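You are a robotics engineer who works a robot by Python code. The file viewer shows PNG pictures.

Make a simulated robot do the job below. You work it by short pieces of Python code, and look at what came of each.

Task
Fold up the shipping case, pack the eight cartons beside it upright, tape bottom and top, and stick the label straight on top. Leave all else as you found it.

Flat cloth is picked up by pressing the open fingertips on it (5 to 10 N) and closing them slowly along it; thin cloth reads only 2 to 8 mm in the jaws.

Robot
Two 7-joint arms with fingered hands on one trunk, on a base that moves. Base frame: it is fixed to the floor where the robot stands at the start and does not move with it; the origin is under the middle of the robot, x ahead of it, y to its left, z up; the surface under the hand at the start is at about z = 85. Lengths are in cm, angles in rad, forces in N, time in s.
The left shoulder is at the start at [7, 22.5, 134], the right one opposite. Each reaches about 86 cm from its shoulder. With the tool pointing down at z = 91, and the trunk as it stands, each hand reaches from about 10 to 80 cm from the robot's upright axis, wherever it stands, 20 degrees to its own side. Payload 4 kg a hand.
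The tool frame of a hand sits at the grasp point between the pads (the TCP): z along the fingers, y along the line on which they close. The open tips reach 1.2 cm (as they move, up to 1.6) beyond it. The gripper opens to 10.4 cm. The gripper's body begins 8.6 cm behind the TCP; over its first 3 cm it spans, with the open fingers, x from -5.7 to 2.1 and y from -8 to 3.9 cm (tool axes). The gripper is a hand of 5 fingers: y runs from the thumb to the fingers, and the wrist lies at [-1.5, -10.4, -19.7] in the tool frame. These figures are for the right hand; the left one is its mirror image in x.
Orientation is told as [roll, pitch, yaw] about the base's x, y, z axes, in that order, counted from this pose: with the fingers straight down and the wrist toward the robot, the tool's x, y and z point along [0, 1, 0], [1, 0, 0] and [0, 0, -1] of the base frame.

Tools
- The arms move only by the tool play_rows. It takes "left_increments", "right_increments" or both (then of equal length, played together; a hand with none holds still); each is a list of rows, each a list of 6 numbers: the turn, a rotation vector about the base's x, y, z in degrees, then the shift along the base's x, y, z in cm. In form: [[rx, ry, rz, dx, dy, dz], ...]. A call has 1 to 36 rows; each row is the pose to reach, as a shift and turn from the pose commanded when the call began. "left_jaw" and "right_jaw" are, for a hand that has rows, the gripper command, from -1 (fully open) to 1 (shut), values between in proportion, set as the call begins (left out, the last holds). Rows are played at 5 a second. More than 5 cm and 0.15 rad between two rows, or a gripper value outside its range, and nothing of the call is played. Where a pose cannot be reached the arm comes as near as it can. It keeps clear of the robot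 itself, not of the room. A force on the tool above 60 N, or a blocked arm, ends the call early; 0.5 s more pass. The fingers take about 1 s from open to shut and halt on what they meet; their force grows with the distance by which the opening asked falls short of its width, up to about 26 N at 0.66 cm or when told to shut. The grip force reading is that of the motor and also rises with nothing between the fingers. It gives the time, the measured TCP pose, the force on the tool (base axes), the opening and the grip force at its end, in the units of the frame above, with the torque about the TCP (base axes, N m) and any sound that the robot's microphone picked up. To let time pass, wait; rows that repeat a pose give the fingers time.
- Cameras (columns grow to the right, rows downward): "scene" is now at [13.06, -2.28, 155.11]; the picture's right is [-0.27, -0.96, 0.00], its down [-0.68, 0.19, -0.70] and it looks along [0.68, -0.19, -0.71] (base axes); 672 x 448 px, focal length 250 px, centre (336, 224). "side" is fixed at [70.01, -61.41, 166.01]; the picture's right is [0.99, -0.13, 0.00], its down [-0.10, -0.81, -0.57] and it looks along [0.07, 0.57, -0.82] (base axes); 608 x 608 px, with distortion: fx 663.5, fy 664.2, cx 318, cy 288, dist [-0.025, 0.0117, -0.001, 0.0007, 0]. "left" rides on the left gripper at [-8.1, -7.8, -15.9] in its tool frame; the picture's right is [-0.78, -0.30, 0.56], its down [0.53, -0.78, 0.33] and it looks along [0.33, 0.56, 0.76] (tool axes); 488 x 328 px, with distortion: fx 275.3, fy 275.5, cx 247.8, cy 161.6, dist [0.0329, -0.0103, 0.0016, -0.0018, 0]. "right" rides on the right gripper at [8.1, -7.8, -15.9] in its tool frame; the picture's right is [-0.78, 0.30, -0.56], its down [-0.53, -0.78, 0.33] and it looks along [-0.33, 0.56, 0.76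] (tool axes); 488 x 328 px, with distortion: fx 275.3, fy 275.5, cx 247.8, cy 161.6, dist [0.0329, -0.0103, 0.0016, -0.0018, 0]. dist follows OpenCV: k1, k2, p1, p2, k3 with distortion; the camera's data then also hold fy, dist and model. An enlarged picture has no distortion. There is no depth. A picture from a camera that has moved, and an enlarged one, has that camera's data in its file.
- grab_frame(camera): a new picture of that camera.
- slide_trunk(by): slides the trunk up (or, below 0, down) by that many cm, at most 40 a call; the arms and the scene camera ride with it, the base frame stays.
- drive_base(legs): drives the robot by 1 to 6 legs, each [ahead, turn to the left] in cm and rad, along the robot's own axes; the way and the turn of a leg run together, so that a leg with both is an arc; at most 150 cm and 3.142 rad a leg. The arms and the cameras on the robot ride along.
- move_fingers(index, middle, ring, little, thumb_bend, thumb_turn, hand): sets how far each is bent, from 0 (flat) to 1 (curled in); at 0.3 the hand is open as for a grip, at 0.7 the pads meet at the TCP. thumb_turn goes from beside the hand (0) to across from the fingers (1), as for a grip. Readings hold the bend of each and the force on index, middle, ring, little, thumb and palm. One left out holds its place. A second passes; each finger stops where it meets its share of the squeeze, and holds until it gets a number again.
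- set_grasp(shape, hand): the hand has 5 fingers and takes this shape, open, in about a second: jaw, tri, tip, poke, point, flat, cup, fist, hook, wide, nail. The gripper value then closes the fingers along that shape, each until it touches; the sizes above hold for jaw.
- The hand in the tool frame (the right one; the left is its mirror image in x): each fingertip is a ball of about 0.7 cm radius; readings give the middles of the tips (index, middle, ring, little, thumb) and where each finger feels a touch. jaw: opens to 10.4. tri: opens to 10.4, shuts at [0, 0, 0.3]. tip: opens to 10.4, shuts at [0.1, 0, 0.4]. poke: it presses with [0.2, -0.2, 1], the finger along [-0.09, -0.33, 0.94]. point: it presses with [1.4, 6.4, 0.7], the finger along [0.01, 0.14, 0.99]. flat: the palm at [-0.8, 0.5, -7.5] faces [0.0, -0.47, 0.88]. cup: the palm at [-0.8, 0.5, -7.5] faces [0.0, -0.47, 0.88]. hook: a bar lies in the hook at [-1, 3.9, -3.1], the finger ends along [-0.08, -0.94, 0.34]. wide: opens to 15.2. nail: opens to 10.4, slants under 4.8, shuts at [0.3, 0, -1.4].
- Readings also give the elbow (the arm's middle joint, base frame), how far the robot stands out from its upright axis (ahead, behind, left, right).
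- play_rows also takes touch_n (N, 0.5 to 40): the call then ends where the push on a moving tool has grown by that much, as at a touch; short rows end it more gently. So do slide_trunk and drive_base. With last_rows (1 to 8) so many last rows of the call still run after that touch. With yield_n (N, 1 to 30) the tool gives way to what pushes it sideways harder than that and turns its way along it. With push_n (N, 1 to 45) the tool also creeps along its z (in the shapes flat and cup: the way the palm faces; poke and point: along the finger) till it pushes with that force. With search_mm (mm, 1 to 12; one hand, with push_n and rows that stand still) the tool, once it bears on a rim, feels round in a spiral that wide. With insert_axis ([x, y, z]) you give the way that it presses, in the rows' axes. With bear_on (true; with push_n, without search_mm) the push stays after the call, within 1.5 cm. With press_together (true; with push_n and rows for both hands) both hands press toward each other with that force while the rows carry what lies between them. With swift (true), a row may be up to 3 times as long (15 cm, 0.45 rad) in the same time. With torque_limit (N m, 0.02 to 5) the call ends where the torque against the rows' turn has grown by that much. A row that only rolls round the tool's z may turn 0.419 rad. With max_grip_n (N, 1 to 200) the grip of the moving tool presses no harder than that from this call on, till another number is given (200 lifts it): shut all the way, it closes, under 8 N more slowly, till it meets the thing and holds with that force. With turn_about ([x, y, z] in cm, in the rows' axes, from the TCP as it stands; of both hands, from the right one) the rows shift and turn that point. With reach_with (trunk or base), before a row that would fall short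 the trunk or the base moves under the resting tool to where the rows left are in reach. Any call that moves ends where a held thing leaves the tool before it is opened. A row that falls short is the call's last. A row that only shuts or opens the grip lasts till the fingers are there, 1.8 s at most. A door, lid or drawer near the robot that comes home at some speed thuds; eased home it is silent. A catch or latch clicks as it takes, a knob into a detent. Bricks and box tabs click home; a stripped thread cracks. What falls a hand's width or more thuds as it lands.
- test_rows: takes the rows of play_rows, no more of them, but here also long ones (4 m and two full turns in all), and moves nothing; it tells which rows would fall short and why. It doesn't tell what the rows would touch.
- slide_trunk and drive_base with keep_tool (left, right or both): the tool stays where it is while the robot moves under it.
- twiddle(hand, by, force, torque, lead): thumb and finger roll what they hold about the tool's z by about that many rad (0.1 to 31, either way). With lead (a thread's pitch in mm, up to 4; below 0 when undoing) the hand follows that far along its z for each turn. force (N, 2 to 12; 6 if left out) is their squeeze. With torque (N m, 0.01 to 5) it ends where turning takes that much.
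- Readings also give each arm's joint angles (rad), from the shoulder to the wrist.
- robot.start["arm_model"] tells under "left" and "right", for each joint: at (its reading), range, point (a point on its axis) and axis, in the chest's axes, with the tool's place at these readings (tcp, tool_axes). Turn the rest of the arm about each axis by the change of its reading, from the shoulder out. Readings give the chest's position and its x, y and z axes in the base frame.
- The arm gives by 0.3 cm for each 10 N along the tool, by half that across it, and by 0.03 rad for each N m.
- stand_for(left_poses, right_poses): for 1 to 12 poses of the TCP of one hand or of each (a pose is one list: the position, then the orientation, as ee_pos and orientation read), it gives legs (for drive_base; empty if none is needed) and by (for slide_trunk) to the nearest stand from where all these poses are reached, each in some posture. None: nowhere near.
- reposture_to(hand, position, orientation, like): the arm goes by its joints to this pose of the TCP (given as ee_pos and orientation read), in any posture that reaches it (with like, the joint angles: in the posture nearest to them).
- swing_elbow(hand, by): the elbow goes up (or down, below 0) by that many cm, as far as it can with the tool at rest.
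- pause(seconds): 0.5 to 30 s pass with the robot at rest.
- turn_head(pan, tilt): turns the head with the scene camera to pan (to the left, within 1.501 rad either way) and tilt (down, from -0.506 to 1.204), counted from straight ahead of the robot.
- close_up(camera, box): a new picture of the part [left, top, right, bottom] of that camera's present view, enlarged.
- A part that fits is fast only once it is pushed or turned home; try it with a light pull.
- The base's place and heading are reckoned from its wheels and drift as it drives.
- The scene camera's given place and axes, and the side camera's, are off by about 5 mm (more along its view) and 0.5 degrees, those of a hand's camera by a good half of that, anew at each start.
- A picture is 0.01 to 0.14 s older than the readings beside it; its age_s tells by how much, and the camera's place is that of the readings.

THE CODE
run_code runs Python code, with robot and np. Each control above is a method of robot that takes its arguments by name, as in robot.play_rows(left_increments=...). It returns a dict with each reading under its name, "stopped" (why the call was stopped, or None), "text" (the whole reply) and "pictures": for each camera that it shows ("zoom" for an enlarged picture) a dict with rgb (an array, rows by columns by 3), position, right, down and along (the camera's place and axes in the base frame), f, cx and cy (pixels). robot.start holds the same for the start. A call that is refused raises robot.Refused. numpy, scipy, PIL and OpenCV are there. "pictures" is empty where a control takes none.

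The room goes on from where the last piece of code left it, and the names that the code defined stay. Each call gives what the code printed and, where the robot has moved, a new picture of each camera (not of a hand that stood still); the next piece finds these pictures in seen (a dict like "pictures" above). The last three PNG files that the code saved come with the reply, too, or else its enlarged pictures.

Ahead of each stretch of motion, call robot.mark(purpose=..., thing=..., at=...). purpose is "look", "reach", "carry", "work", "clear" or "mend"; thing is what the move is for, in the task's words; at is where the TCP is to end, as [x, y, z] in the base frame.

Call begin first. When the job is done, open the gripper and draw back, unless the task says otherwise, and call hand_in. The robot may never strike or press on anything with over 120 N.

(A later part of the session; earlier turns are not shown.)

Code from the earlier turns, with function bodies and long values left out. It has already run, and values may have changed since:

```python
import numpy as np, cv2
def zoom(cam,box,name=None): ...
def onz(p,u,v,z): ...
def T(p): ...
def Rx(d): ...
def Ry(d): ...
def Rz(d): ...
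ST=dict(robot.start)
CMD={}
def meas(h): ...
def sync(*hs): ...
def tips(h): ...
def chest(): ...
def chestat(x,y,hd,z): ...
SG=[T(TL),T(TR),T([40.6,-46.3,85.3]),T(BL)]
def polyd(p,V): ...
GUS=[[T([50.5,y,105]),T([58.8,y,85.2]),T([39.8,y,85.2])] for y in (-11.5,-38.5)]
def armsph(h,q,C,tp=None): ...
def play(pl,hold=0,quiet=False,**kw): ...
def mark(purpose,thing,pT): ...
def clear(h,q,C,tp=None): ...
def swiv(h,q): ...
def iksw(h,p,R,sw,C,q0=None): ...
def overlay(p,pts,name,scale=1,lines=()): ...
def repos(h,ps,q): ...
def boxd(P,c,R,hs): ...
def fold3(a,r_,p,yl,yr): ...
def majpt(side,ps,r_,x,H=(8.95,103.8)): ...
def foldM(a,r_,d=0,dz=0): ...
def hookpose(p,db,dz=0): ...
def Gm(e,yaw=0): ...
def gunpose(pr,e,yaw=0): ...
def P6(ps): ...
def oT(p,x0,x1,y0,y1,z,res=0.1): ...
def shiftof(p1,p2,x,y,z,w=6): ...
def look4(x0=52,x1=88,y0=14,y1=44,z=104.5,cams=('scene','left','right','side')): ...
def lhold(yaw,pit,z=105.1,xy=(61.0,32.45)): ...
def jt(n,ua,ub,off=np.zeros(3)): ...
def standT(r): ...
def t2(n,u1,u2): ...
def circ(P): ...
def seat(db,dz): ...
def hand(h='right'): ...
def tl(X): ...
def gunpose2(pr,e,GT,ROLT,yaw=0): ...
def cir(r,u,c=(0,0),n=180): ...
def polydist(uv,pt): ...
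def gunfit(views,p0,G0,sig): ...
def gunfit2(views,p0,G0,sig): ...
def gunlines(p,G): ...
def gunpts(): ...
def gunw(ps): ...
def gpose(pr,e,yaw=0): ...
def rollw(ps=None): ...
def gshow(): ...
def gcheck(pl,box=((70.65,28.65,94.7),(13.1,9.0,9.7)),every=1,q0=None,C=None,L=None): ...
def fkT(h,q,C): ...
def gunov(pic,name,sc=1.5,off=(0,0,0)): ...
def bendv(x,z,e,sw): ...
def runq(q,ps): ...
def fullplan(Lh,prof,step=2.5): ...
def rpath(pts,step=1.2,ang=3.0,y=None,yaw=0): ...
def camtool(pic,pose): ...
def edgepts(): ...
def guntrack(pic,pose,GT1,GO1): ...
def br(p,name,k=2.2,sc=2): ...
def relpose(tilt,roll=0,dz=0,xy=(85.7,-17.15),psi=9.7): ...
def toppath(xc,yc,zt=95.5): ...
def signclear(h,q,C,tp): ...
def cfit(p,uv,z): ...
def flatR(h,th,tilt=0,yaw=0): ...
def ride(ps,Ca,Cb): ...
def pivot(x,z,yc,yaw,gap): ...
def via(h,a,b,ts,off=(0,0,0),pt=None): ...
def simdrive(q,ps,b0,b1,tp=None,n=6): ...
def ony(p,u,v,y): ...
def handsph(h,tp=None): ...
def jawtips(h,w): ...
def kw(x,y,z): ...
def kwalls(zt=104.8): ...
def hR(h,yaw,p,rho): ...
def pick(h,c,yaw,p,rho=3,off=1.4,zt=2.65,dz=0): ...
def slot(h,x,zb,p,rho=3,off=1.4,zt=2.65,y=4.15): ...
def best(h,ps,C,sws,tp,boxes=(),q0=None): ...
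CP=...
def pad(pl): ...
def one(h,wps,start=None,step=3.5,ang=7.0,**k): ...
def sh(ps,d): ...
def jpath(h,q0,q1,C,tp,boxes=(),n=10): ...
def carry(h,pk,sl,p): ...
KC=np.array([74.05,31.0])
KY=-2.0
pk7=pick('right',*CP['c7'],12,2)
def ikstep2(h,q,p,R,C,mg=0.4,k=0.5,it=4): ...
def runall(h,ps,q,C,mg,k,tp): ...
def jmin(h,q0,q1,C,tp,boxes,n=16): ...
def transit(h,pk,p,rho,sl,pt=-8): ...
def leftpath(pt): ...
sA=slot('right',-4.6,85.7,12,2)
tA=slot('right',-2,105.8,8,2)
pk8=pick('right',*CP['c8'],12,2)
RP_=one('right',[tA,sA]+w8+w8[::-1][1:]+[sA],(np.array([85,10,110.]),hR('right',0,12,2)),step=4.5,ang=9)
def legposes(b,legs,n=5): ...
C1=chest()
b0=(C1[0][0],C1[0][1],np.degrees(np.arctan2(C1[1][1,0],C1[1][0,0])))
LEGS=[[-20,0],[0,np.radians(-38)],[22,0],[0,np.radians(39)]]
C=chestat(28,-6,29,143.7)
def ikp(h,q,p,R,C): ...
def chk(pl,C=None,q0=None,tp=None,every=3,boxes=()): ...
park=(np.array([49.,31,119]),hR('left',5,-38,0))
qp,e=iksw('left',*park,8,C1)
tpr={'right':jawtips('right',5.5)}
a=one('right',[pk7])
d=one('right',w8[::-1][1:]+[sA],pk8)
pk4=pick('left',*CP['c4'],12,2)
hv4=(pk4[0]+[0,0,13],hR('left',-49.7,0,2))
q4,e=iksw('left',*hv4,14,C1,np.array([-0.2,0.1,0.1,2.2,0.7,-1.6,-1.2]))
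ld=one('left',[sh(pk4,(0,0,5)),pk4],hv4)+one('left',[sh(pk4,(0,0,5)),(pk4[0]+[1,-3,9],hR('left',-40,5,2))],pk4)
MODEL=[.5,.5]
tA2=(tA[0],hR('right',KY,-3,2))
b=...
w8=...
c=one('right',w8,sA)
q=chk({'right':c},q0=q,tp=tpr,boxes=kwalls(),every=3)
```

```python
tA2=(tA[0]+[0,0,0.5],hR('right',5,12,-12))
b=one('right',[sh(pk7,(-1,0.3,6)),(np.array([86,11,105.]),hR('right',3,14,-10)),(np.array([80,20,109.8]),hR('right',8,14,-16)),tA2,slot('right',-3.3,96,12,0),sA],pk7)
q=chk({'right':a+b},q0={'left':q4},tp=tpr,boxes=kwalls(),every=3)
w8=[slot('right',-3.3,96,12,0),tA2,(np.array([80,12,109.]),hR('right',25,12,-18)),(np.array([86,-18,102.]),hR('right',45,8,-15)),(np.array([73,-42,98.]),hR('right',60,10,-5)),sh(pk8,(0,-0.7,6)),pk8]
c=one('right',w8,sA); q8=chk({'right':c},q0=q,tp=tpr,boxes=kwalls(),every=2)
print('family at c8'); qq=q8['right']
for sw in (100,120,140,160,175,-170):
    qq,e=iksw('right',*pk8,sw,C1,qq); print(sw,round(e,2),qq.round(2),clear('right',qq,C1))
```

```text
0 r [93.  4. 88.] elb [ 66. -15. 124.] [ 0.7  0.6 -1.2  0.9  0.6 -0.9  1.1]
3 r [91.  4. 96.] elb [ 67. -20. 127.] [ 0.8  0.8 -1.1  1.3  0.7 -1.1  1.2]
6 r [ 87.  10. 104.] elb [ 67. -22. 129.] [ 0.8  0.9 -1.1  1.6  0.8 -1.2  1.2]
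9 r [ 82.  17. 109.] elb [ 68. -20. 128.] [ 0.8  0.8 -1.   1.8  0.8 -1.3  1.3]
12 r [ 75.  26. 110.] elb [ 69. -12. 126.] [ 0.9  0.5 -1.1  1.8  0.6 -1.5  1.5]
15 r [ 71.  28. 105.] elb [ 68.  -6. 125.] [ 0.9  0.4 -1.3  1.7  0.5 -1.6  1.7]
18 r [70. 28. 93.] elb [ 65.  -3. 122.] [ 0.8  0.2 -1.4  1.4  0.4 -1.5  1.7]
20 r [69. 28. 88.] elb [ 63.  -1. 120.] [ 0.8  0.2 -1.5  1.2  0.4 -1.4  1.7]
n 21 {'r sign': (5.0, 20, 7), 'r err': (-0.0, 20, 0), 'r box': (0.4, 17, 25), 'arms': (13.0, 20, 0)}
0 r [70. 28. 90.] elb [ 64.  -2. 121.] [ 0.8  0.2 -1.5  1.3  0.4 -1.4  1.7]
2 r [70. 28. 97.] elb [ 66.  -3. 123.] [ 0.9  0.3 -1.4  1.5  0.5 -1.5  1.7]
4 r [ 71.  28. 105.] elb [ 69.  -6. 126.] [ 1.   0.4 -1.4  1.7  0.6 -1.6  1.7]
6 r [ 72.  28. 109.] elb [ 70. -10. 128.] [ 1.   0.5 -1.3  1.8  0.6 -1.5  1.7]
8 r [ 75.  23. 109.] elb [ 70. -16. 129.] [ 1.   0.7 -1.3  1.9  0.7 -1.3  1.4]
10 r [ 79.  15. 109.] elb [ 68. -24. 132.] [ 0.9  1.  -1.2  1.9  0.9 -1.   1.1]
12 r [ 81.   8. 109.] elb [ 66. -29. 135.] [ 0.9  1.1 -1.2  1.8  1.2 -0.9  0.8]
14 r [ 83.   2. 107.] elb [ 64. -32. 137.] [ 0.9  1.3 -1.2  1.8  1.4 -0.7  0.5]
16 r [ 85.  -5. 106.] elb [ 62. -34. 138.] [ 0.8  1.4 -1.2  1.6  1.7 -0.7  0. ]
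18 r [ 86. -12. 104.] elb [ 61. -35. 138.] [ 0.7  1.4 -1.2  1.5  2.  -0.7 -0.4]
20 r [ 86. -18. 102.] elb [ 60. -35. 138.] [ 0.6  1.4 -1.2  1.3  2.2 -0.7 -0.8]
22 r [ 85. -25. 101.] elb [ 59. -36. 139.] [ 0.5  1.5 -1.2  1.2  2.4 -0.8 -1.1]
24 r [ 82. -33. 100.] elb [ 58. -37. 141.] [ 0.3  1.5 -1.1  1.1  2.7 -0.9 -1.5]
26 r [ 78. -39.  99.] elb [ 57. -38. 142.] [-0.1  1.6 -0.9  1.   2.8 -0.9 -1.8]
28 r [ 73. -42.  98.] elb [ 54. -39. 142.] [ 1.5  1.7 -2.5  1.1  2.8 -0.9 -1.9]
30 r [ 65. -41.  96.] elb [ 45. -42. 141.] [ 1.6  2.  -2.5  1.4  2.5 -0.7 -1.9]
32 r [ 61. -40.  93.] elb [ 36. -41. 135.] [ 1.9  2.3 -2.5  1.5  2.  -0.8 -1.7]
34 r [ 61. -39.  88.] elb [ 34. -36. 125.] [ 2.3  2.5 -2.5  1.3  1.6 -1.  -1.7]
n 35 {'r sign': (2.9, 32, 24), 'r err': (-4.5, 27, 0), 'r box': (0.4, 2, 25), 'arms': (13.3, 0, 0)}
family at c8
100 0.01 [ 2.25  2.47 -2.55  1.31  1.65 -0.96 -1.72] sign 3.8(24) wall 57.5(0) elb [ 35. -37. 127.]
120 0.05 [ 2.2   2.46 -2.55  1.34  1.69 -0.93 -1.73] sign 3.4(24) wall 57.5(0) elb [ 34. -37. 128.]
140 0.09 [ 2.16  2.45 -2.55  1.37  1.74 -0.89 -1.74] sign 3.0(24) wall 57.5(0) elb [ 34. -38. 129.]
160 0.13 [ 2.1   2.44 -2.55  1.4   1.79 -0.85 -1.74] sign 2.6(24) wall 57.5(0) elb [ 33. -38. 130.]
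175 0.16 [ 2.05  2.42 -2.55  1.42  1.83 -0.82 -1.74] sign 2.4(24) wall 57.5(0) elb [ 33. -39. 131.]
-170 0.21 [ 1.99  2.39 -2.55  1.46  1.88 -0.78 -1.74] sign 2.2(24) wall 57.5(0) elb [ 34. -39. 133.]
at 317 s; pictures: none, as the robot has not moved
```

```python
midp=(np.array([85,-12,104.]),hR('right',40,9,-15))
c1_=one('right',w8[:3]+[midp],sA); qm=chk({'right':c1_},q0=q,tp=tpr,boxes=kwalls(),every=0); print(qm['right'].round(2),swiv('right',qm['right']))
for hvp in [(64,-42,99),(68,-44,101)]:
  hv8=(np.array(hvp,float),hR('right',62,12,0))
  for sw in (80,110):
    qq,e=iksw('right',*hv8,sw,C1,np.array([-0.8,0.7,0.5,1.4,1.6,-1.,-1.7])); print(hvp,sw,round(e,2),qq.round(2),jmin('right',qm['right'],qq,C1,tpr['right'],kwalls()))
for sw in (75,60):
    qs_,e=iksw('right',*midp,sw,C1,qm['right']); print('swing',sw,qs_.round(2),clear('right',qs_,C1))
    c2_=one('right',[(np.array([80,-34,100.]),hR('right',52,9,-10))]+w8[4:],midp); q8=chk({'right':c2_},q0={'right':qs_,'left':q4},tp=tpr,every=3)
    d=one('right',[w8[5],w8[4],(np.array([80,-34,100.]),hR('right',52,9,-10)),midp,w8[2],w8[1],w8[0],sA],pk8); chk({'right':d},q0=q8,tp=tpr,boxes=kwalls(),every=4)
```

```text
n 20 {'r sign': (5.6, 0, 7), 'r err': (-0.0, 19, 0), 'r box': (0.5, 3, 38), 'arms': (13.3, 0, 0)}
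[ 0.73  1.43 -1.24  1.53  1.95 -0.64 -0.37] 108.12246484168112
(64, -42, 99) 80 0.0 [-0.95  0.69  0.94  1.46  1.56 -1.28 -1.5 ] box 22.6 wall 55.1 sign 0.7 low 94.9
(64, -42, 99) 110 0.02 [-1.13  0.82  0.83  1.44  1.8  -1.09 -1.53] box 24.8 wall 57.4 sign -0.8 low 93.2
(68, -44, 101) 80 0.0 [-0.91  0.82  0.93  1.33  1.62 -1.31 -1.51] box 25.3 wall 57.5 sign 3.2 low 96.6
(68, -44, 101) 110 0.02 [-1.13  0.96  0.83  1.3   1.9  -1.12 -1.56] box 27.2 wall 57.5 sign 1.7 low 94.7
swing 75 [-0.05  1.1  -0.05  1.53  1.49 -1.05 -0.29] sign 10.6(11) wall 57.5(0) elb [ 56. -34. 128.]
0 r [ 85. -14. 104.] elb [ 55. -35. 129.] [-0.1  1.1 -0.   1.5  1.5 -1.  -0.4]
3 r [ 83. -24. 102.] elb [ 53. -37. 130.] [-0.3  1.1  0.2  1.3  1.7 -1.1 -0.8]
6 r [ 81. -33. 100.] elb [ 51. -38. 130.] [-0.5  1.1  0.4  1.1  1.8 -1.2 -1.1]
9 r [ 75. -41.  99.] elb [ 47. -39. 131.] [-0.7  1.1  0.6  1.   1.8 -1.2 -1.5]
12 r [ 65. -41.  96.] elb [ 36. -36. 125.] [-0.8  0.7  0.9  1.4  1.5 -1.3 -1.5]
15 r [ 61. -40.  90.] elb [ 33. -31. 120.] [-0.7  0.5  0.9  1.4  1.3 -1.3 -1.7]
16 r [ 61. -39.  88.] elb [ 34. -31. 120.] [-0.6  0.4  0.9  1.3  1.2 -1.3 -1.8]
n 17 {'r sign': (2.9, 14, 24), 'r err': (-0.0, 16, 0), 'arms': (34.0, 0, 0)}
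0 r [ 61. -40.  90.] elb [ 33. -31. 120.] [-0.7  0.4  0.9  1.4  1.3 -1.3 -1.7]
4 r [ 69. -42.  97.] elb [ 42. -34. 122.] [-0.5  0.7  0.9  1.2  1.3 -1.5 -1.5]
8 r [ 80. -34. 100.] elb [ 50. -33. 123.] [-0.2  0.8  0.7  1.1  1.3 -1.5 -1.2]
12 r [ 84. -22. 102.] elb [ 52. -30. 120.] [-0.1  0.8  0.5  1.4  1.2 -1.5 -0.7]
16 r [ 85.  -8. 105.] elb [ 54. -25. 118.] [ 0.1  0.6  0.3  1.6  1.  -1.5 -0.3]
20 r [ 82.   5. 108.] elb [ 56. -20. 116.] [ 0.2  0.5  0.   1.8  0.8 -1.5  0.2]
24 r [ 77.  19. 109.] elb [ 57. -12. 115.] [ 0.4  0.3 -0.3  1.9  0.4 -1.6  0.7]
28 r [ 72.  28. 108.] elb [ 57.  -3. 115.] [ 0.5  0.1 -0.6  1.8  0.1 -1.8  1.1]
32 r [70. 28. 93.] elb [ 54.  -2. 114.] [ 0.4  0.  -0.8  1.4 -0.1 -1.6  1.3]
34 r [69. 28. 88.] elb [ 54.  -1. 114.] [ 0.4  0.  -0.9  1.2 -0.1 -1.4  1.4]
n 35 {'r sign': (-2.9, 34, 9), 'r err': (-0.0, 34, 0), 'r box': (0.4, 31, 25), 'arms': (13.0, 34, 0)}
swing 60 [-0.03  0.92  0.13  1.53  1.32 -1.23 -0.32] sign 7.6(10) wall 57.5(0) elb [ 54. -32. 124.]
0 r [ 85. -14. 104.] elb [ 54. -32. 124.] [-0.1  0.9  0.2  1.5  1.3 -1.2 -0.4]
3 r [ 83. -24. 102.] elb [ 52. -35. 126.] [-0.2  1.   0.3  1.3  1.5 -1.3 -0.8]
6 r [ 81. -33. 100.] elb [ 50. -36. 127.] [-0.4  1.   0.5  1.1  1.6 -1.3 -1.1]
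9 r [ 75. -41.  99.] elb [ 47. -37. 128.] [-0.5  1.   0.7  1.   1.6 -1.4 -1.5]
12 r [ 65. -41.  96.] elb [ 36. -35. 124.] [-0.8  0.6  0.9  1.4  1.4 -1.4 -1.6]
15 r [ 61. -40.  90.] elb [ 33. -31. 120.] [-0.7  0.4  0.9  1.4  1.2 -1.3 -1.7]
16 r [ 61. -39.  88.] elb [ 34. -30. 119.] [-0.6  0.4  0.9  1.3  1.2 -1.3 -1.8]
n 17 {'r sign': (2.9, 14, 24), 'r err': (-0.0, 16, 0), 'arms': (34.0, 0, 0)}
0 r [ 61. -40.  90.] elb [ 33. -31. 120.] [-0.7  0.4  0.9  1.4  1.2 -1.3 -1.7]
4 r [ 69. -42.  97.] elb [ 42. -34. 122.] [-0.5  0.7  0.9  1.2  1.3 -1.5 -1.5]
8 r [ 80. -34. 100.] elb [ 50. -33. 123.] [-0.2  0.8  0.7  1.1  1.3 -1.5 -1.2]
12 r [ 84. -22. 102.] elb [ 52. -30. 120.] [-0.1  0.8  0.5  1.4  1.2 -1.5 -0.7]
16 r [ 85.  -8. 105.] elb [ 54. -25. 118.] [ 0.1  0.6  0.3  1.6  1.  -1.5 -0.3]
20 r [ 82.   5. 108.] elb [ 56. -20. 116.] [ 0.2  0.5  0.   1.8  0.8 -1.5  0.2]
24 r [ 77.  19. 109.] elb [ 57. -12. 115.] [ 0.4  0.3 -0.3  1.9  0.4 -1.6  0.7]
28 r [ 72.  28. 108.] elb [ 57.  -3. 115.] [ 0.5  0.1 -0.6  1.8  0.1 -1.8  1.1]
32 r [70. 28. 93.] elb [ 54.  -2. 114.] [ 0.4  0.  -0.8  1.4 -0.1 -1.6  1.3]
34 r [69. 28. 88.] elb [ 54.  -1. 114.] [ 0.4  0.  -0.9  1.2 -0.1 -1.4  1.4]
n 35 {'r sign': (-2.9, 34, 9), 'r err': (-0.0, 34, 0), 'r box': (0.4, 31, 25), 'arms': (13.0, 34, 0)}
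at 317 s; pictures: none, as the robot has not moved
```

```python
hv4=(pk4[0]+[0,-1,15.5],hR('left',-45,-3,2)); q4,e=iksw('left',*hv4,13,C1,np.array([-0.2,0.1,0.1,2.2,0.7,-1.6,-1.2])); print(q4.round(2),jmin('left',ST['left_joint angles'],q4,C1,None,kwalls()))
mark('reach','carton',hv4[0])
r=repos('left',hv4,q4)
print([l for l in r['text'].split('\n') if 'leant' in l or 'sound' in l])
zl=robot.grab_frame(camera='left')['pictures']['left']; br(zl,'a.png',1.3,2)
```

```text
[-0.29  0.11  0.23  2.25  0.87 -1.75 -1.2 ] box 2.3 wall 0.2 sign 19.0 low 101.9
left p [ 42.74  39.13 103.16] rpy [  2.  -3. -45.] F [ 0.8 -0.4  0.2] Tq [-0.02 -0.   -0.02] w 7.28 ff [0.1, 0.0, 0.0, 0.0, 0.0, 0.0] elb [  9.  34. 113.] q [-0.31  0.23  0.16  2.25  0.93 -1.65 -1.11]
swivel 21
['the left forearm leant on something, up to 9 N']
at 319 s; pictures: scene, left, side, a.png
```

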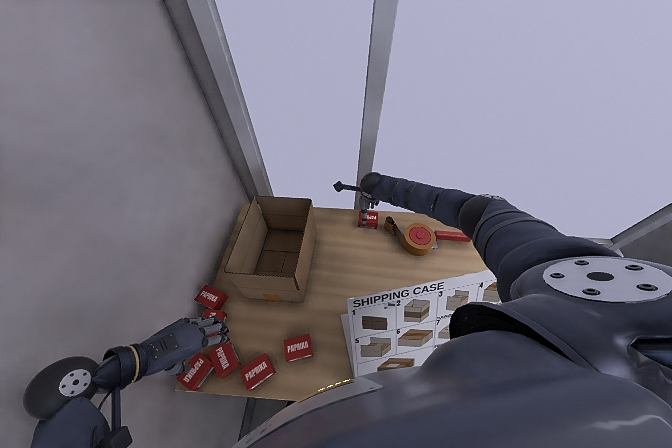

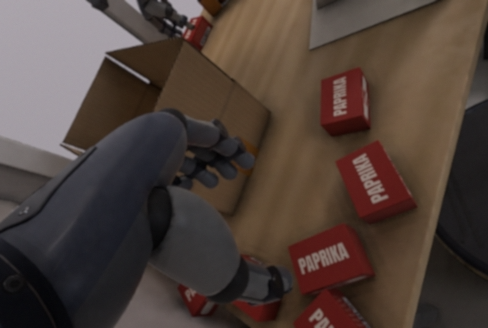

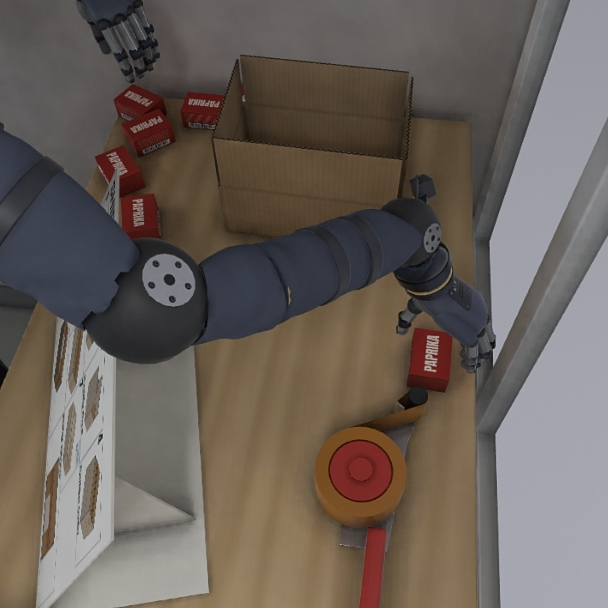

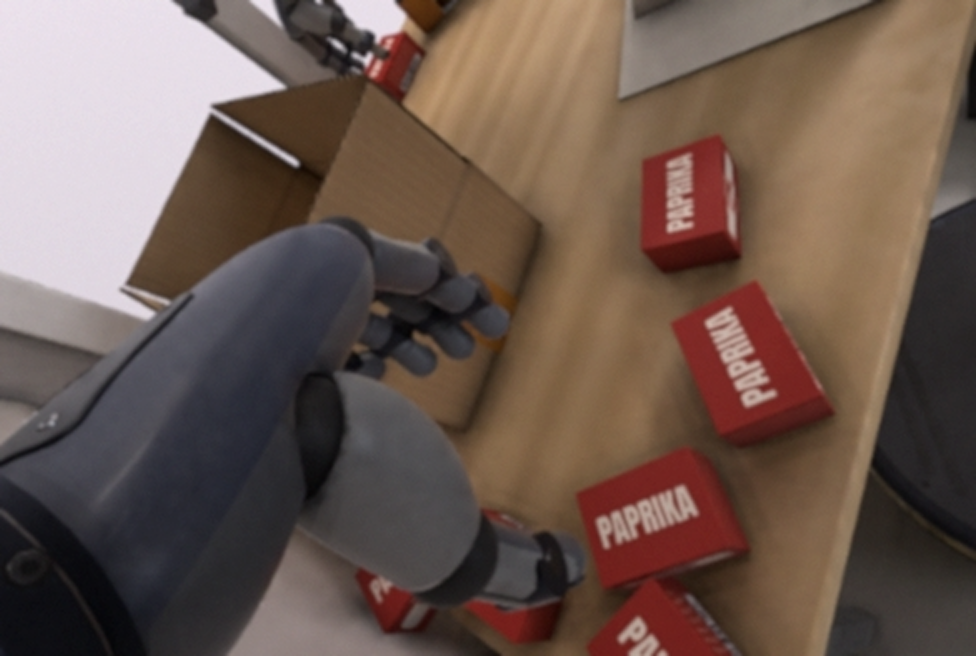

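```python
f2=lambda L:[((u+.5)/2-.5,(v+.5)/2-.5) for u,v in L]
print('c4',cfit(zl,f2([(578,493),(692,447),(722,545),(604,590)]),89.0),CP['c4'])
print('c5',cfit(zl,f2([(673,323),(756,282),(808,398),(722,440)]),89.0),CP['c5'])
print('c6',cfit(zl,f2([(642,160),(722,136),(729,232),(641,255)]),89.0),CP['c6'])
sync('left')
# fingertips against neighbours at the c4 grasp
def crect(k):
    (x,y),yw=CP[k]; return (np.array([x,y,87.]),np.array([2.6,3.6,2.0]),yw)
def cclear(h,ps,w,ks):
    hs,hr=handsph(h,jawtips(h,w)); P=hs@ps[1].T+ps[0]; o={}
    for k in ks:
        c,s,yw=crect(k); d=boxd(P,c,Rz(yw),s)-hr; o[k]=(round(float(d.min()),2),int(d.argmin()))
    o['table']=round(float((P[:,2]-hr).min()-85),2); o['wall']=round(float((54-P[:,1]-hr).min()),2); return o
for w in (7.2,6.6): print(w,cclear('left',pk4,w,['c1','c2','c4','c5']))
```

```text
c4 (array([43.08, 40.96]), np.float64(6.92), np.float64(4.98), np.float64(40.6), np.float64(36.1)) ((43.7, 41.0), -49.7)
c5 (array([40.87, 31.48]), np.float64(7.06), np.float64(4.7), np.float64(125.8), np.float64(130.9)) ((41.4, 31.4), 39.3)
c6 (array([46.94, 21.66]), np.float64(7.21), np.float64(5.32), np.float64(108.5), np.float64(107.7)) ((47.75, 21.55), 18)
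7.2 {'c1': (0.79, 13), 'c2': (5.18, 12), 'c4': (0.87, 10), 'c5': (2.34, 15), 'table': 0.67, 'wall': 7.18}
6.6 {'c1': (0.91, 13), 'c2': (4.96, 12), 'c4': (0.57, 10), 'c5': (2.34, 15), 'table': 0.74, 'wall': 7.18}
at 319 s; pictures: none, as the robot has not moved
```

```python
CP['c4']=((43.4,41.05),-50); CP['c5']=((41.1,31.45),39); CP['c6']=((47.4,21.65),18)
pk4=pick('left',*CP['c4'],12,2)
ld=one('left',[(pk4[0]+[0,0,6.5],hR('left',-50,10,2)),sh(pk4,(0,0,2.5)),pk4],step=2.5,ang=5)
rd=one('right',[pk7],step=0.8); rd=[CMD['right']]*(len(ld)-len(rd))+rd
pl={'left':ld,'right':rd}
for MODEL in ([.6,1],[.5,.5]): chk(pl,every=0)
mark('reach','carton',pk4[0])
r=play(pl); print(tips('left'),tips('right'))
```

```text
n 8 {'l sign': (26.2, 0, 32), 'l err': (-0.0, 7, 0), 'l wall': (2.5, 0, 17), 'l elbwall': (6.2, 1, 11), 'r sign': (7.8, 7, 7), 'r err': (-0.0, 7, 0), 'arms': (34.0, 0, 0)}
n 8 {'l sign': (26.1, 0, 32), 'l err': (-0.0, 7, 0), 'l wall': (2.5, 0, 17), 'l elbwall': (8.5, 1, 11), 'r sign': (7.8, 7, 7), 'r err': (-0.0, 7, 0), 'arms': (34.0, 0, 0)}
["left joints allow a turn about the tool's z of: [3.665, -0.698]", "right joints allow a turn about the tool's z of: [0.873, -0.524]", 'stops so far: 2']
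left p [42.54 40.01 87.55] rpy [  2.  12. -49.] F [-0.4 -0.9 -0.2] Tq [-0.03  0.    0.  ] w 7.28 ff [0.1, 0.0, 0.0, 0.0, 0.0, 0.0] elb [ 10.  34. 112.] q [-0.28  0.23 -0.07  1.83  0.61 -1.36 -1.29]
right p [92.82  3.72 87.57] rpy [-2. 12. -4.] F [-0.4  0.3  0.3] Tq [-0.04  0.   -0.04] w 7.14 ff [0.0, 0.1, 0.0, 0.1, 0.0, 0.0] elb [ 66. -15. 123.] q [ 0.74  0.61 -1.15  0.96  0.62 -0.9   1.1 ]
[[44.76 36.45 86.18]
 [46.13 37.46 86.28]
 [47.49 38.53 86.79]
 [48.91 39.01 88.15]
 [39.69 43.42 88.13]] [[97.01  4.07 86.19]
 [97.02  2.38 86.32]
 [96.99  0.61 86.7 ]
 [97.32 -0.78 88.14]
 [88.4   4.   88.25]]
at 321 s; pictures: scene, right, left, side
```

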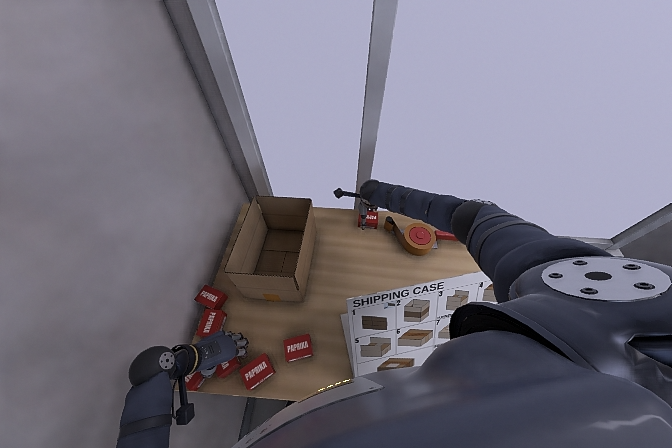

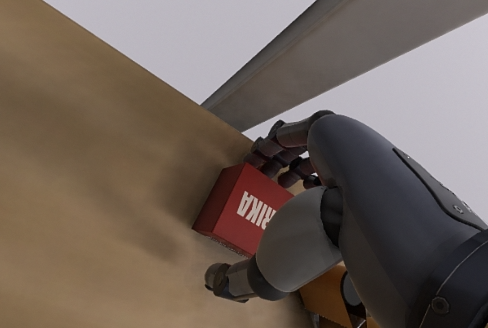

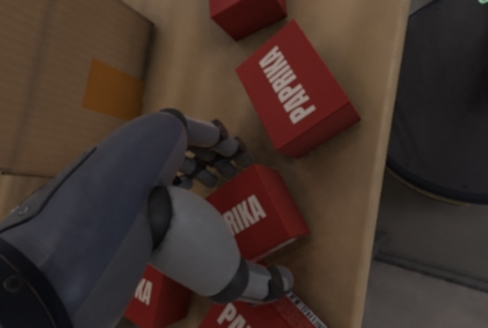

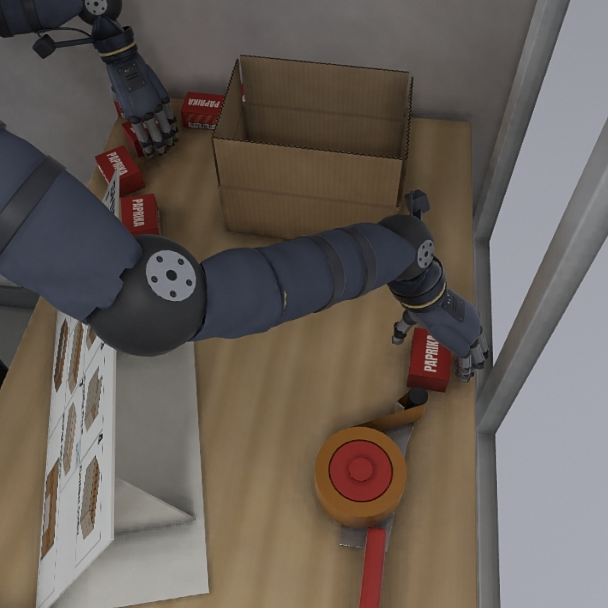

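```python
tA2=(tA[0]+[0,0,0.4],hR('right',KY+2,12,-5))
lu=one('left',[sh(pk4,(0,0,4.5)),(pk4[0]+[1.5,-3,9],hR('left',-42,8,2))],step=1.8)
ru=one('right',[sh(pk7,(-0.3,0.2,5)),(np.array([87,10,104.]),hR('right',2,14,-6)),(np.array([81,19,110.]),hR('right',5,14,-9)),tA2])
pl=pad({'left':[CMD['left']]*4+lu,'right':[CMD['right']]*4+ru})
q=chk(pl,every=0,tp=tpr,boxes=kwalls())
mark('carry','carton',tA2[0])
r=play(pl,hold=2,left_jaw=1,right_jaw=1,max_grip_n=10)
for h in('left','right'): hand(h); print(T(ST[h+'_mean force']))
zl=zoom('left',[150,100,330,300],'a.png'); zr=robot.grab_frame(camera='right')['pictures']['right']; br(zr,'b.png',1.8,2)
```

```text
n 18 {'l sign': (23.8, 17, 32), 'l err': (-0.0, 17, 0), 'l wall': (4.9, 0, 17), 'l elbwall': (10.6, 6, 11), 'l box': (9.6, 10, 39), 'r sign': (7.7, 3, 7), 'r err': (-0.0, 17, 0), 'r box': (3.1, 14, 28), 'arms': (19.6, 17, 0)}
["left joints allow a turn about the tool's z of: [4.014, -0.698]", "right joints allow a turn about the tool's z of: [1.571, -4.014]", 'stops so far: 2']
left p [43.76 37.25 96.66] rpy [  2.   8. -42.] F [ 0.2 -0.3 -1.4] Tq [-0.02  0.01  0.01] w 4.7 ff [4.7, 2.9, 1.3, 0.3, 9.6, 0.1] elb [ 10.  33. 113.] q [-0.31  0.21 -0.07  2.13  0.61 -1.51 -1.02]
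right p [ 72.14  28.36 108.63] rpy [ 5. 12.  1.] F [ 0.3  0.7 -0.1] Tq [-0.01  0.01 -0.04] w 4.81 ff [5.0, 2.4, 1.1, 0.4, 8.7, 0.1] elb [ 69.  -6. 126.] q [ 0.93  0.36 -1.21  1.74  0.55 -1.7   1.65]
tips [[-0.62, 3.08, 0.36], [1.09, 3.09, 0.43], [2.71, 3.04, 0.0], [4.33, 2.89, -1.16], [0.11, -3.21, 0.28]]
bend [0.52, 0.52, 0.53, 0.56, 0.53, 1.0] ff [4.7, 2.9, 1.3, 0.3, 9.6, 0.1] grip 10.5
['left_touch: [[-0.62, 2.63, 0.49], [1.08, 2.61, 0.5], [2.72, 2.39, 0.06], [4.31, 2.16, -1.11], [0.17, -2.75, 0.17]]']
[-0.19 -0.05 -0.72]
tips [[0.6, 3.14, 0.39], [-1.03, 3.21, 0.44], [-2.72, 3.01, -0.03], [-4.18, 2.76, -1.18], [0.02, -3.19, 0.27]]
bend [0.52, 0.51, 0.52, 0.56, 0.51, 1.0] ff [5.0, 2.4, 1.1, 0.4, 8.7, 0.1] grip 10.2
['right_touch: [[0.59, 2.6, 0.4], [-1.1, 2.63, 0.48], [-2.73, 2.53, 0.07], [-4.23, 2.26, -1.08], [-0.01, -2.63, 0.2]]']
[ 0.05  0.   -0.8 ]
at 327 s; pictures: scene, right, left, side, a.png, b.png
```

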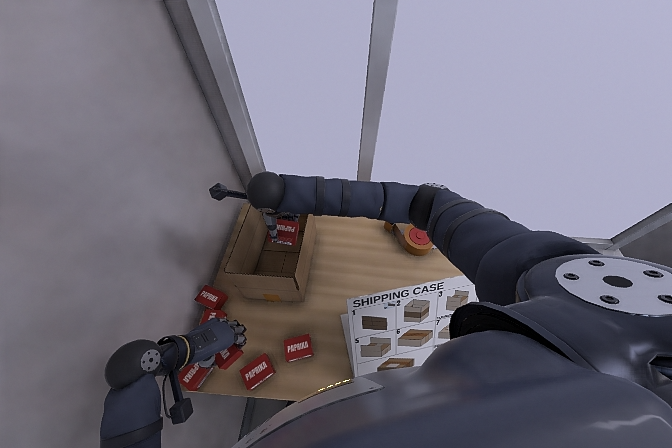

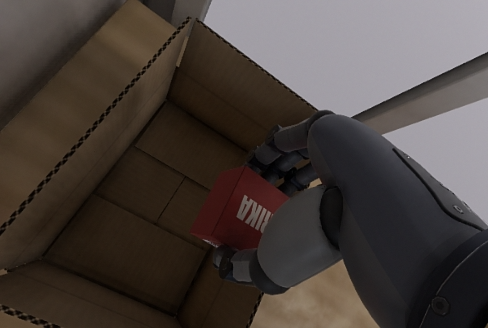

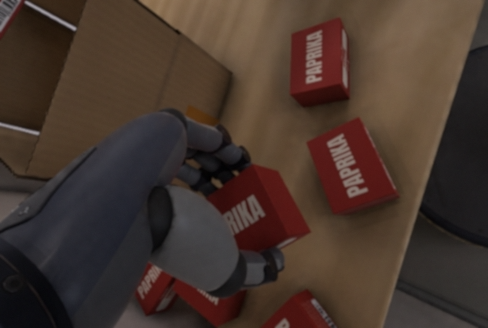

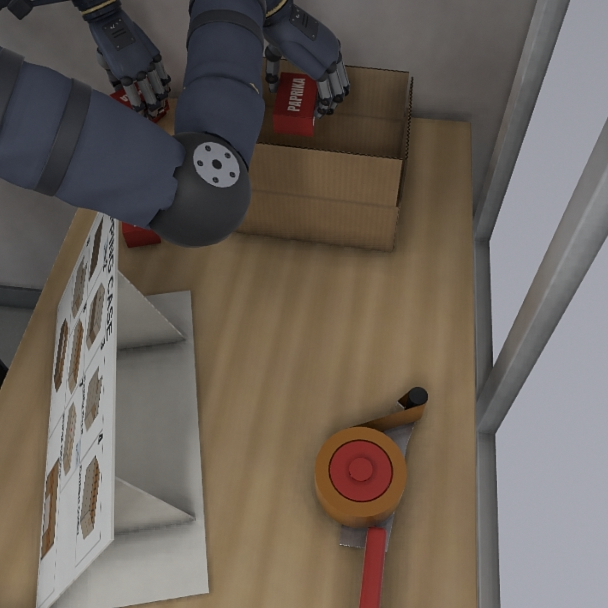

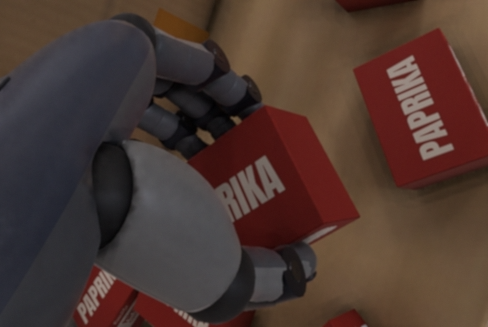

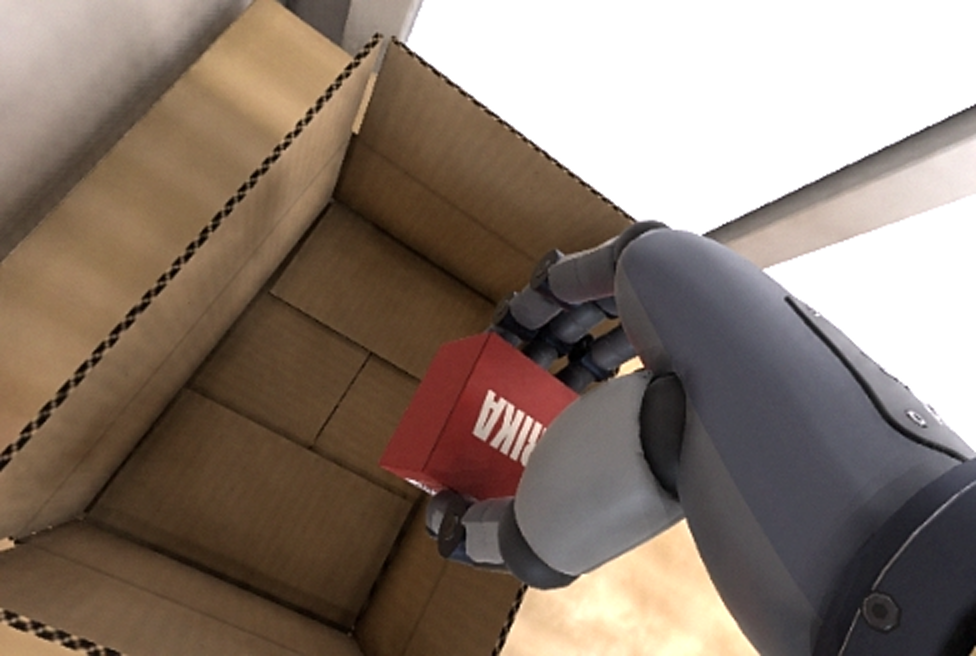

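```python
def kf(P): return (np.array(P)-np.r_[KC,0])@Rz(KY)
for n,uv,z in [('far-left',(334,202),85.7),('near-left',(88,515),85.7),('near-right',(352,631),85.7),('far flap edge',(270,292),85.7),('near flap edge L',(188,388),85.7),('near flap edge R',(420,500),85.7),('seam',(371,353),85.35),('seam',(313,444),85.35),('left top far',(380,37),104.65),('left top',(0,468),104.65),('far top left',(392,38),104.4),('far top',(635,221),104.4),('right top',(525,588),104.65),('right top',(500,655),104.65),('near top',(0,615),104.4),('near top',(115,655),104.4)]:
    print(n,kf(T(onz(zr,*f2([uv])[0],z))).round(2))
def cartlines(c,R):
    V=np.array([[x,y,z] for z in(-2,2) for x,y in((-2.6,-3.6),(2.6,-3.6),(2.6,3.6),(-2.6,3.6))])@R.T+c
    return [V[[0,1,2,3,0]],V[[4,5,6,7,4]]]+[V[[i,i+4]] for i in range(4)]
def inhand(pk,k):
    (x,y),yw=CP[k]; return pk[1].T@(np.array([x,y,87.])-pk[0]),pk[1].T@Rz(yw)
IH={'right':inhand(pk7,'c7'),'left':inhand(pk4,'c4')}
def held(h,ps=None):
    ps=ps or meas(h); return ps[0]+ps[1]@IH[h][0],ps[1]@IH[h][1]
zr2=dict(zr); zr2['rgb']=np.clip(zr['rgb']*1.6,0,255).astype(np.uint8)
overlay(zr2,[],'a.png',2,cartlines(*held('right'))); overlay(zl,[],'b.png',2,cartlines(*held('left')))
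```

```text
far-left [12.44  8.54 85.7 ]
near-left [-12.89   8.77  85.7 ]
near-right [-12.57  -8.65  85.7 ]
far flap edge [ 3.83  8.3  85.7 ]
near flap edge L [-4.31  8.71 85.7 ]
near flap edge R [-3.44 -8.64 85.7 ]
seam [ 3.99  0.01 85.35]
seam [-3.62  0.04 85.35]
left top far [ 11.89   8.96 104.65]
left top [ -9.74   9.17 104.65]
far top left [ 12.48   8.6  104.4 ]
far top [ 13.    -6.52 104.4 ]
right top [ -5.78  -8.67 104.65]
right top [ -8.32  -8.76 104.65]
near top [-13.07   6.66 104.4 ]
near top [-12.93   3.34 104.4 ]
at 327 s; pictures: a.png, b.png
```

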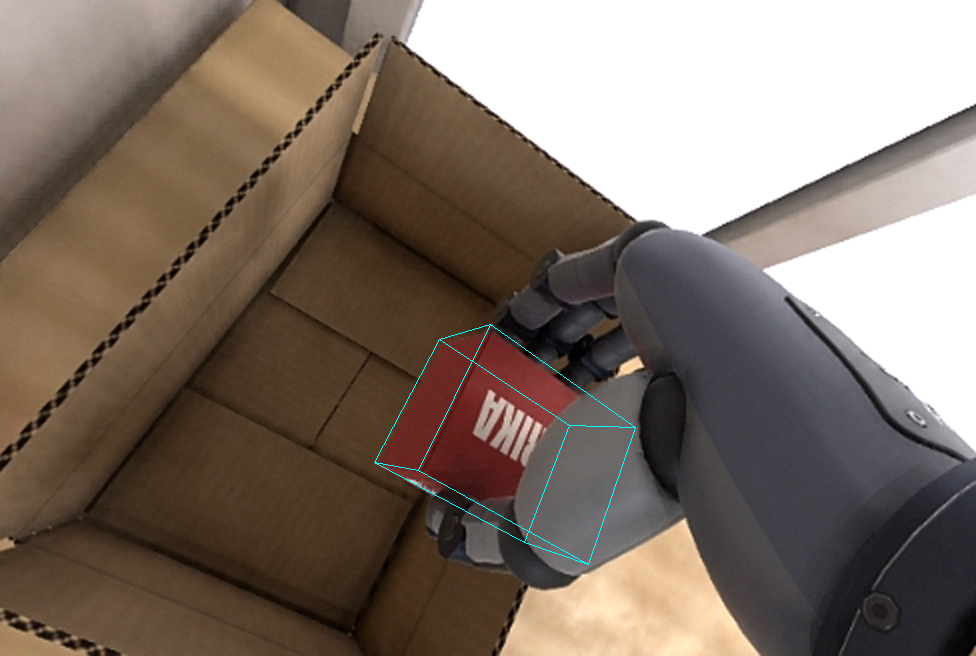

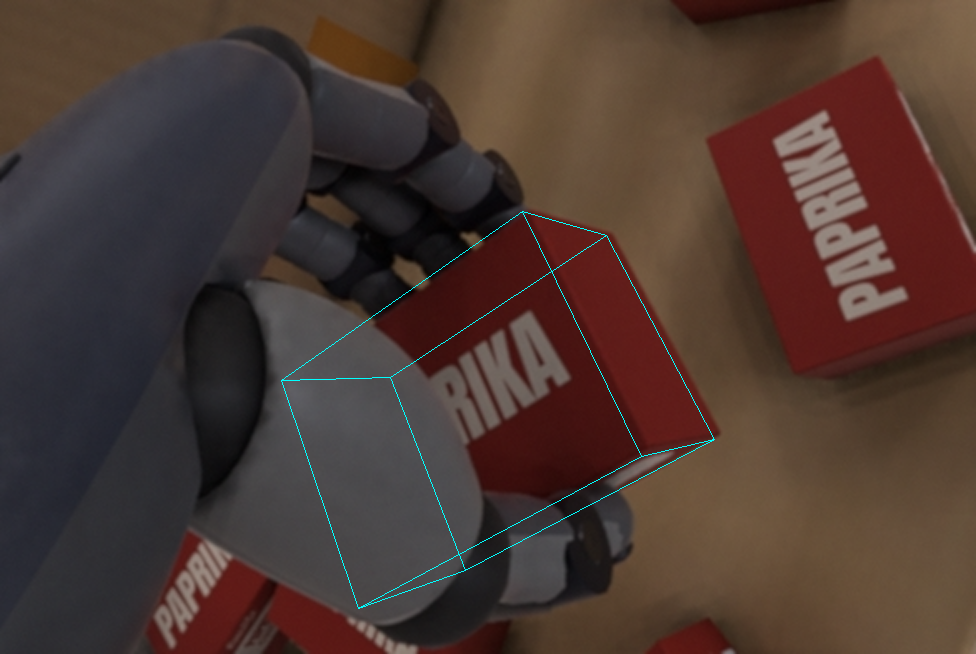

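```python
KC=np.array([73.95,31.05])
def put(h,x,y,zb,rx=0,ry=0):
    Rc=Rz(KY)@Rx(rx)@Ry(ry); R=Rc@IH[h][1].T; return kw(x,y,zb+2)-R@IH[h][0],R
w=[put('right',-2.3,-3.9,102.5,1),put('right',-3.3,-4.0,94),put('right',-4.6,-4.1,87)]
pl={'right':one('right',w,step=3,ang=4)+[put('right',-4.6,-4.1,z) for z in(86.2,85.68)]}
for MODEL in ([.6,1],[.5,.5]): q=chk(pl,every=0,tp=tpr,boxes=kwalls())
print(q['right'].round(1),clear('right',q['right'],C1))
mark('carry','carton',pl['right'][-1][0])
r=play(pl,hold=2); print(T(ST['right_mean force']),kf(held('right')[0]))
zc=zoom('scene',[200,180,340,315],'a.png')
```

```text
n 10 {'r sign': (9.1, 9, 12), 'r err': (-0.0, 9, 0), 'r box': (0.7, 9, 18), 'arms': (12.3, 9, 0)}
n 10 {'r sign': (6.7, 9, 10), 'r err': (-0.0, 9, 0), 'r box': (0.7, 9, 18), 'arms': (12.3, 9, 0)}
[ 0.8  0.2 -1.6  1.2  0.5 -1.3  1.8] sign 6.8(10) wall 14.1(18) elb [ 64.  -1. 122.]
["right joints allow a turn about the tool's z of: [0.873, -1.222]", 'stops so far: 2']
right p [69.19 28.7  88.27] rpy [-2. 12. -2.] F [-0.1  0.2  2.1] Tq [-0.03 -0.04  0.  ] w 4.85 ff [4.8, 3.2, 1.2, 0.1, 9.3, 0.0] elb [ 62.  -1. 120.] q [ 0.73  0.15 -1.41  1.2   0.34 -1.37  1.71]
[-0.04 -0.02  1.62] [-4.74 -3.91 87.61]
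at 330 s; pictures: scene, right, side, a.png
```

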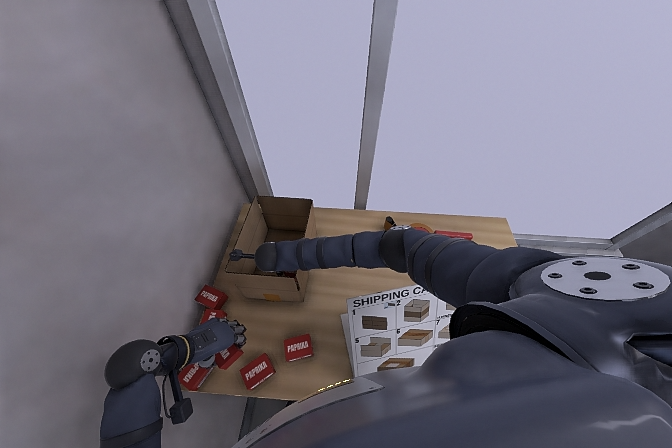

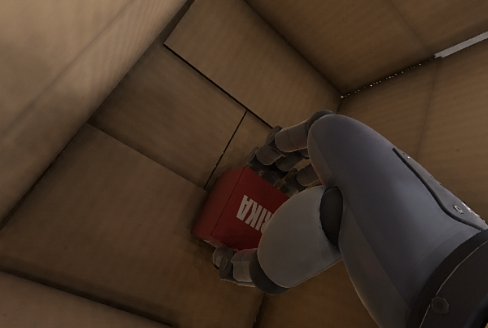

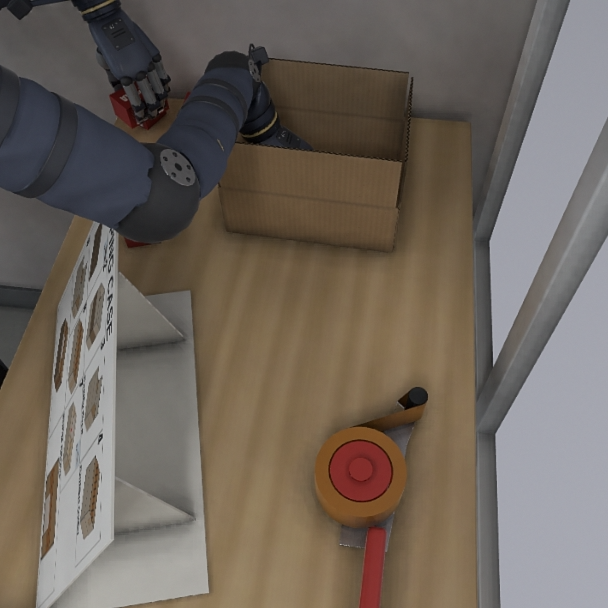

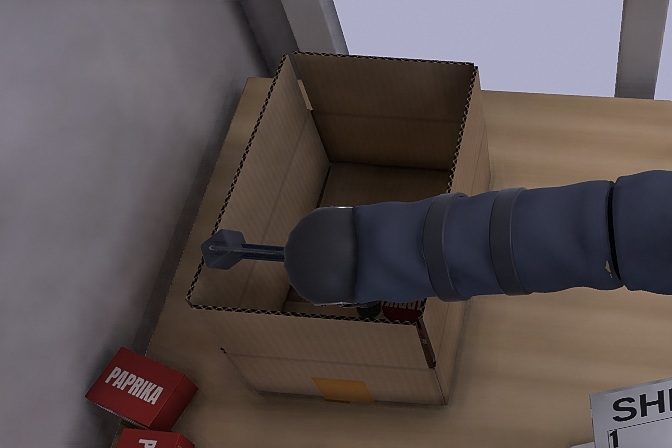

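```python
cur=CMD['right']
w=[sh(cur,(0.3,0,5)),(kw(-2.8,-2.7,100),hR('right',KY,12,1)),(kw(-1.5,-3.2,108),hR('right',KY+3,12,-4)),(np.array([79,13,108.]),hR('right',20,12,-12)),midp]
c1_=[cur]*2+one('right',w)
for MODEL in ([.6,1],[.5,0],[.5,.5]): qm=chk({'right':c1_},tp={'right':jawtips('right',6.7)},boxes=kwalls(),every=0); print(qm['right'].round(2),clear('right',qm['right'],C1))
c2_=one('right',[(np.array([80,-34,100.]),hR('right',52,9,-10)),(np.array([70,-43,99.]),hR('right',60,12,-3))],midp); q8=chk({'right':c2_},q0=qm,tp=tpr,every=2)
```

```text
n 21 {'r sign': (3.8, 0, 7), 'r err': (-0.0, 20, 0), 'r box': (0.7, 4, 25), 'arms': (12.3, 1, 0)}
[ 1.16  1.43 -1.74  1.52  2.06 -0.58 -0.42] sign 17.5(13) wall 57.5(0) elb [ 61. -35. 141.]
n 21 {'r sign': (3.8, 0, 7), 'r err': (-0.0, 20, 0), 'r box': (0.7, 4, 25), 'arms': (12.3, 1, 0)}
[ 0.58  1.42 -1.07  1.52  1.92 -0.67 -0.36] sign 16.5(13) wall 57.5(0) elb [ 60. -35. 139.]
n 21 {'r sign': (3.8, 0, 7), 'r err': (-0.0, 20, 0), 'r box': (0.7, 4, 25), 'arms': (12.3, 1, 0)}
[ 0.81  1.43 -1.33  1.52  1.98 -0.63 -0.38] sign 16.9(13) wall 57.5(0) elb [ 61. -35. 140.]
0 r [ 85. -14. 104.] elb [ 60. -36. 140.] [ 0.8  1.4 -1.3  1.5  2.  -0.6 -0.5]
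2 r [ 84. -21. 102.] elb [ 59. -36. 141.] [ 0.7  1.5 -1.3  1.4  2.3 -0.7 -0.9]
4 r [ 83. -27. 101.] elb [ 58. -37. 141.] [ 0.6  1.5 -1.3  1.2  2.5 -0.7 -1.2]
6 r [ 80. -33. 100.] elb [ 58. -37. 142.] [ 0.5  1.6 -1.3  1.1  2.7 -0.8 -1.5]
8 r [ 77. -38. 100.] elb [ 57. -38. 143.] [ 0.8  1.6 -1.8  1.1  2.8 -0.8 -1.7]
10 r [ 72. -42.  99.] elb [ 52. -40. 143.] [ 1.4  1.8 -2.4  1.2  2.8 -0.8 -1.9]
11 r [ 70. -43.  99.] elb [ 50. -41. 143.] [ 1.5  1.8 -2.4  1.2  2.6 -0.8 -1.8]
n 12 {'r sign': (9.0, 8, 18), 'r err': (-1.1, 8, 0), 'arms': (34.0, 0, 0)}
at 330 s; pictures: none, as the robot has not moved
```

```python
mark('clear','carton',midp[0])
r=play({'right':c1_},right_jaw=-0.3)
qn=np.array(ST['right_joint angles'])
for hvp in [(68,-44,101),(72,-44,101),(70,-45,104)]:
  hv8=(np.array(hvp,float),hR('right',60,12,0))
  for sw in (80,95):
    qq,e=iksw('right',*hv8,sw,C1,np.array([-0.8,0.9,0.7,1.2,1.6,-1.2,-1.5])); print(hvp,sw,round(e,2),qq.round(2),jmin('right',qn,qq,C1,tpr['right'],kwalls()))
zc=zoom('scene',[200,180,340,315],'a.png')
```

```text
["right joints allow a turn about the tool's z of: [3.491, -1.745]", 'stops so far: 2']
right p [ 84.97 -11.96 103.91] rpy [15.  9. 42.] F [-0.1 -0.1  0. ] Tq [-0.02  0.03  0.01] w 6.63 ff [0.0, 0.0, 0.0, 0.0, 0.0, 0.0] elb [ 60. -35. 138.] q [ 0.53  1.41 -1.01  1.52  1.9  -0.68 -0.34]
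(68, -44, 101) 80 0.0 [-0.92  0.81  0.93  1.34  1.62 -1.29 -1.47] box 26.7 wall 57.5 sign 3.7 low 96.8
(68, -44, 101) 95 0.0 [-1.11  0.91  0.87  1.34  1.83 -1.13 -1.5 ] box 27.6 wall 57.5 sign 2.2 low 95.4
(72, -44, 101) 80 0.0 [-0.83  0.92  0.85  1.22  1.64 -1.28 -1.47] box 28.2 wall 57.5 sign 5.8 low 97.6
(72, -44, 101) 95 0.0 [-1.01  1.02  0.78  1.22  1.86 -1.13 -1.5 ] box 28.8 wall 57.5 sign 4.6 low 96.3
(70, -45, 104) 80 0.0 [-0.94  0.89  0.98  1.3   1.66 -1.33 -1.46] box 27.6 wall 57.5 sign 6.4 low 98.8
(70, -45, 104) 95 0.0 [-1.13  0.97  0.94  1.3   1.86 -1.19 -1.49] box 28.3 wall 57.5 sign 4.9 low 97.2
at 335 s; pictures: scene, right, side, a.png
```

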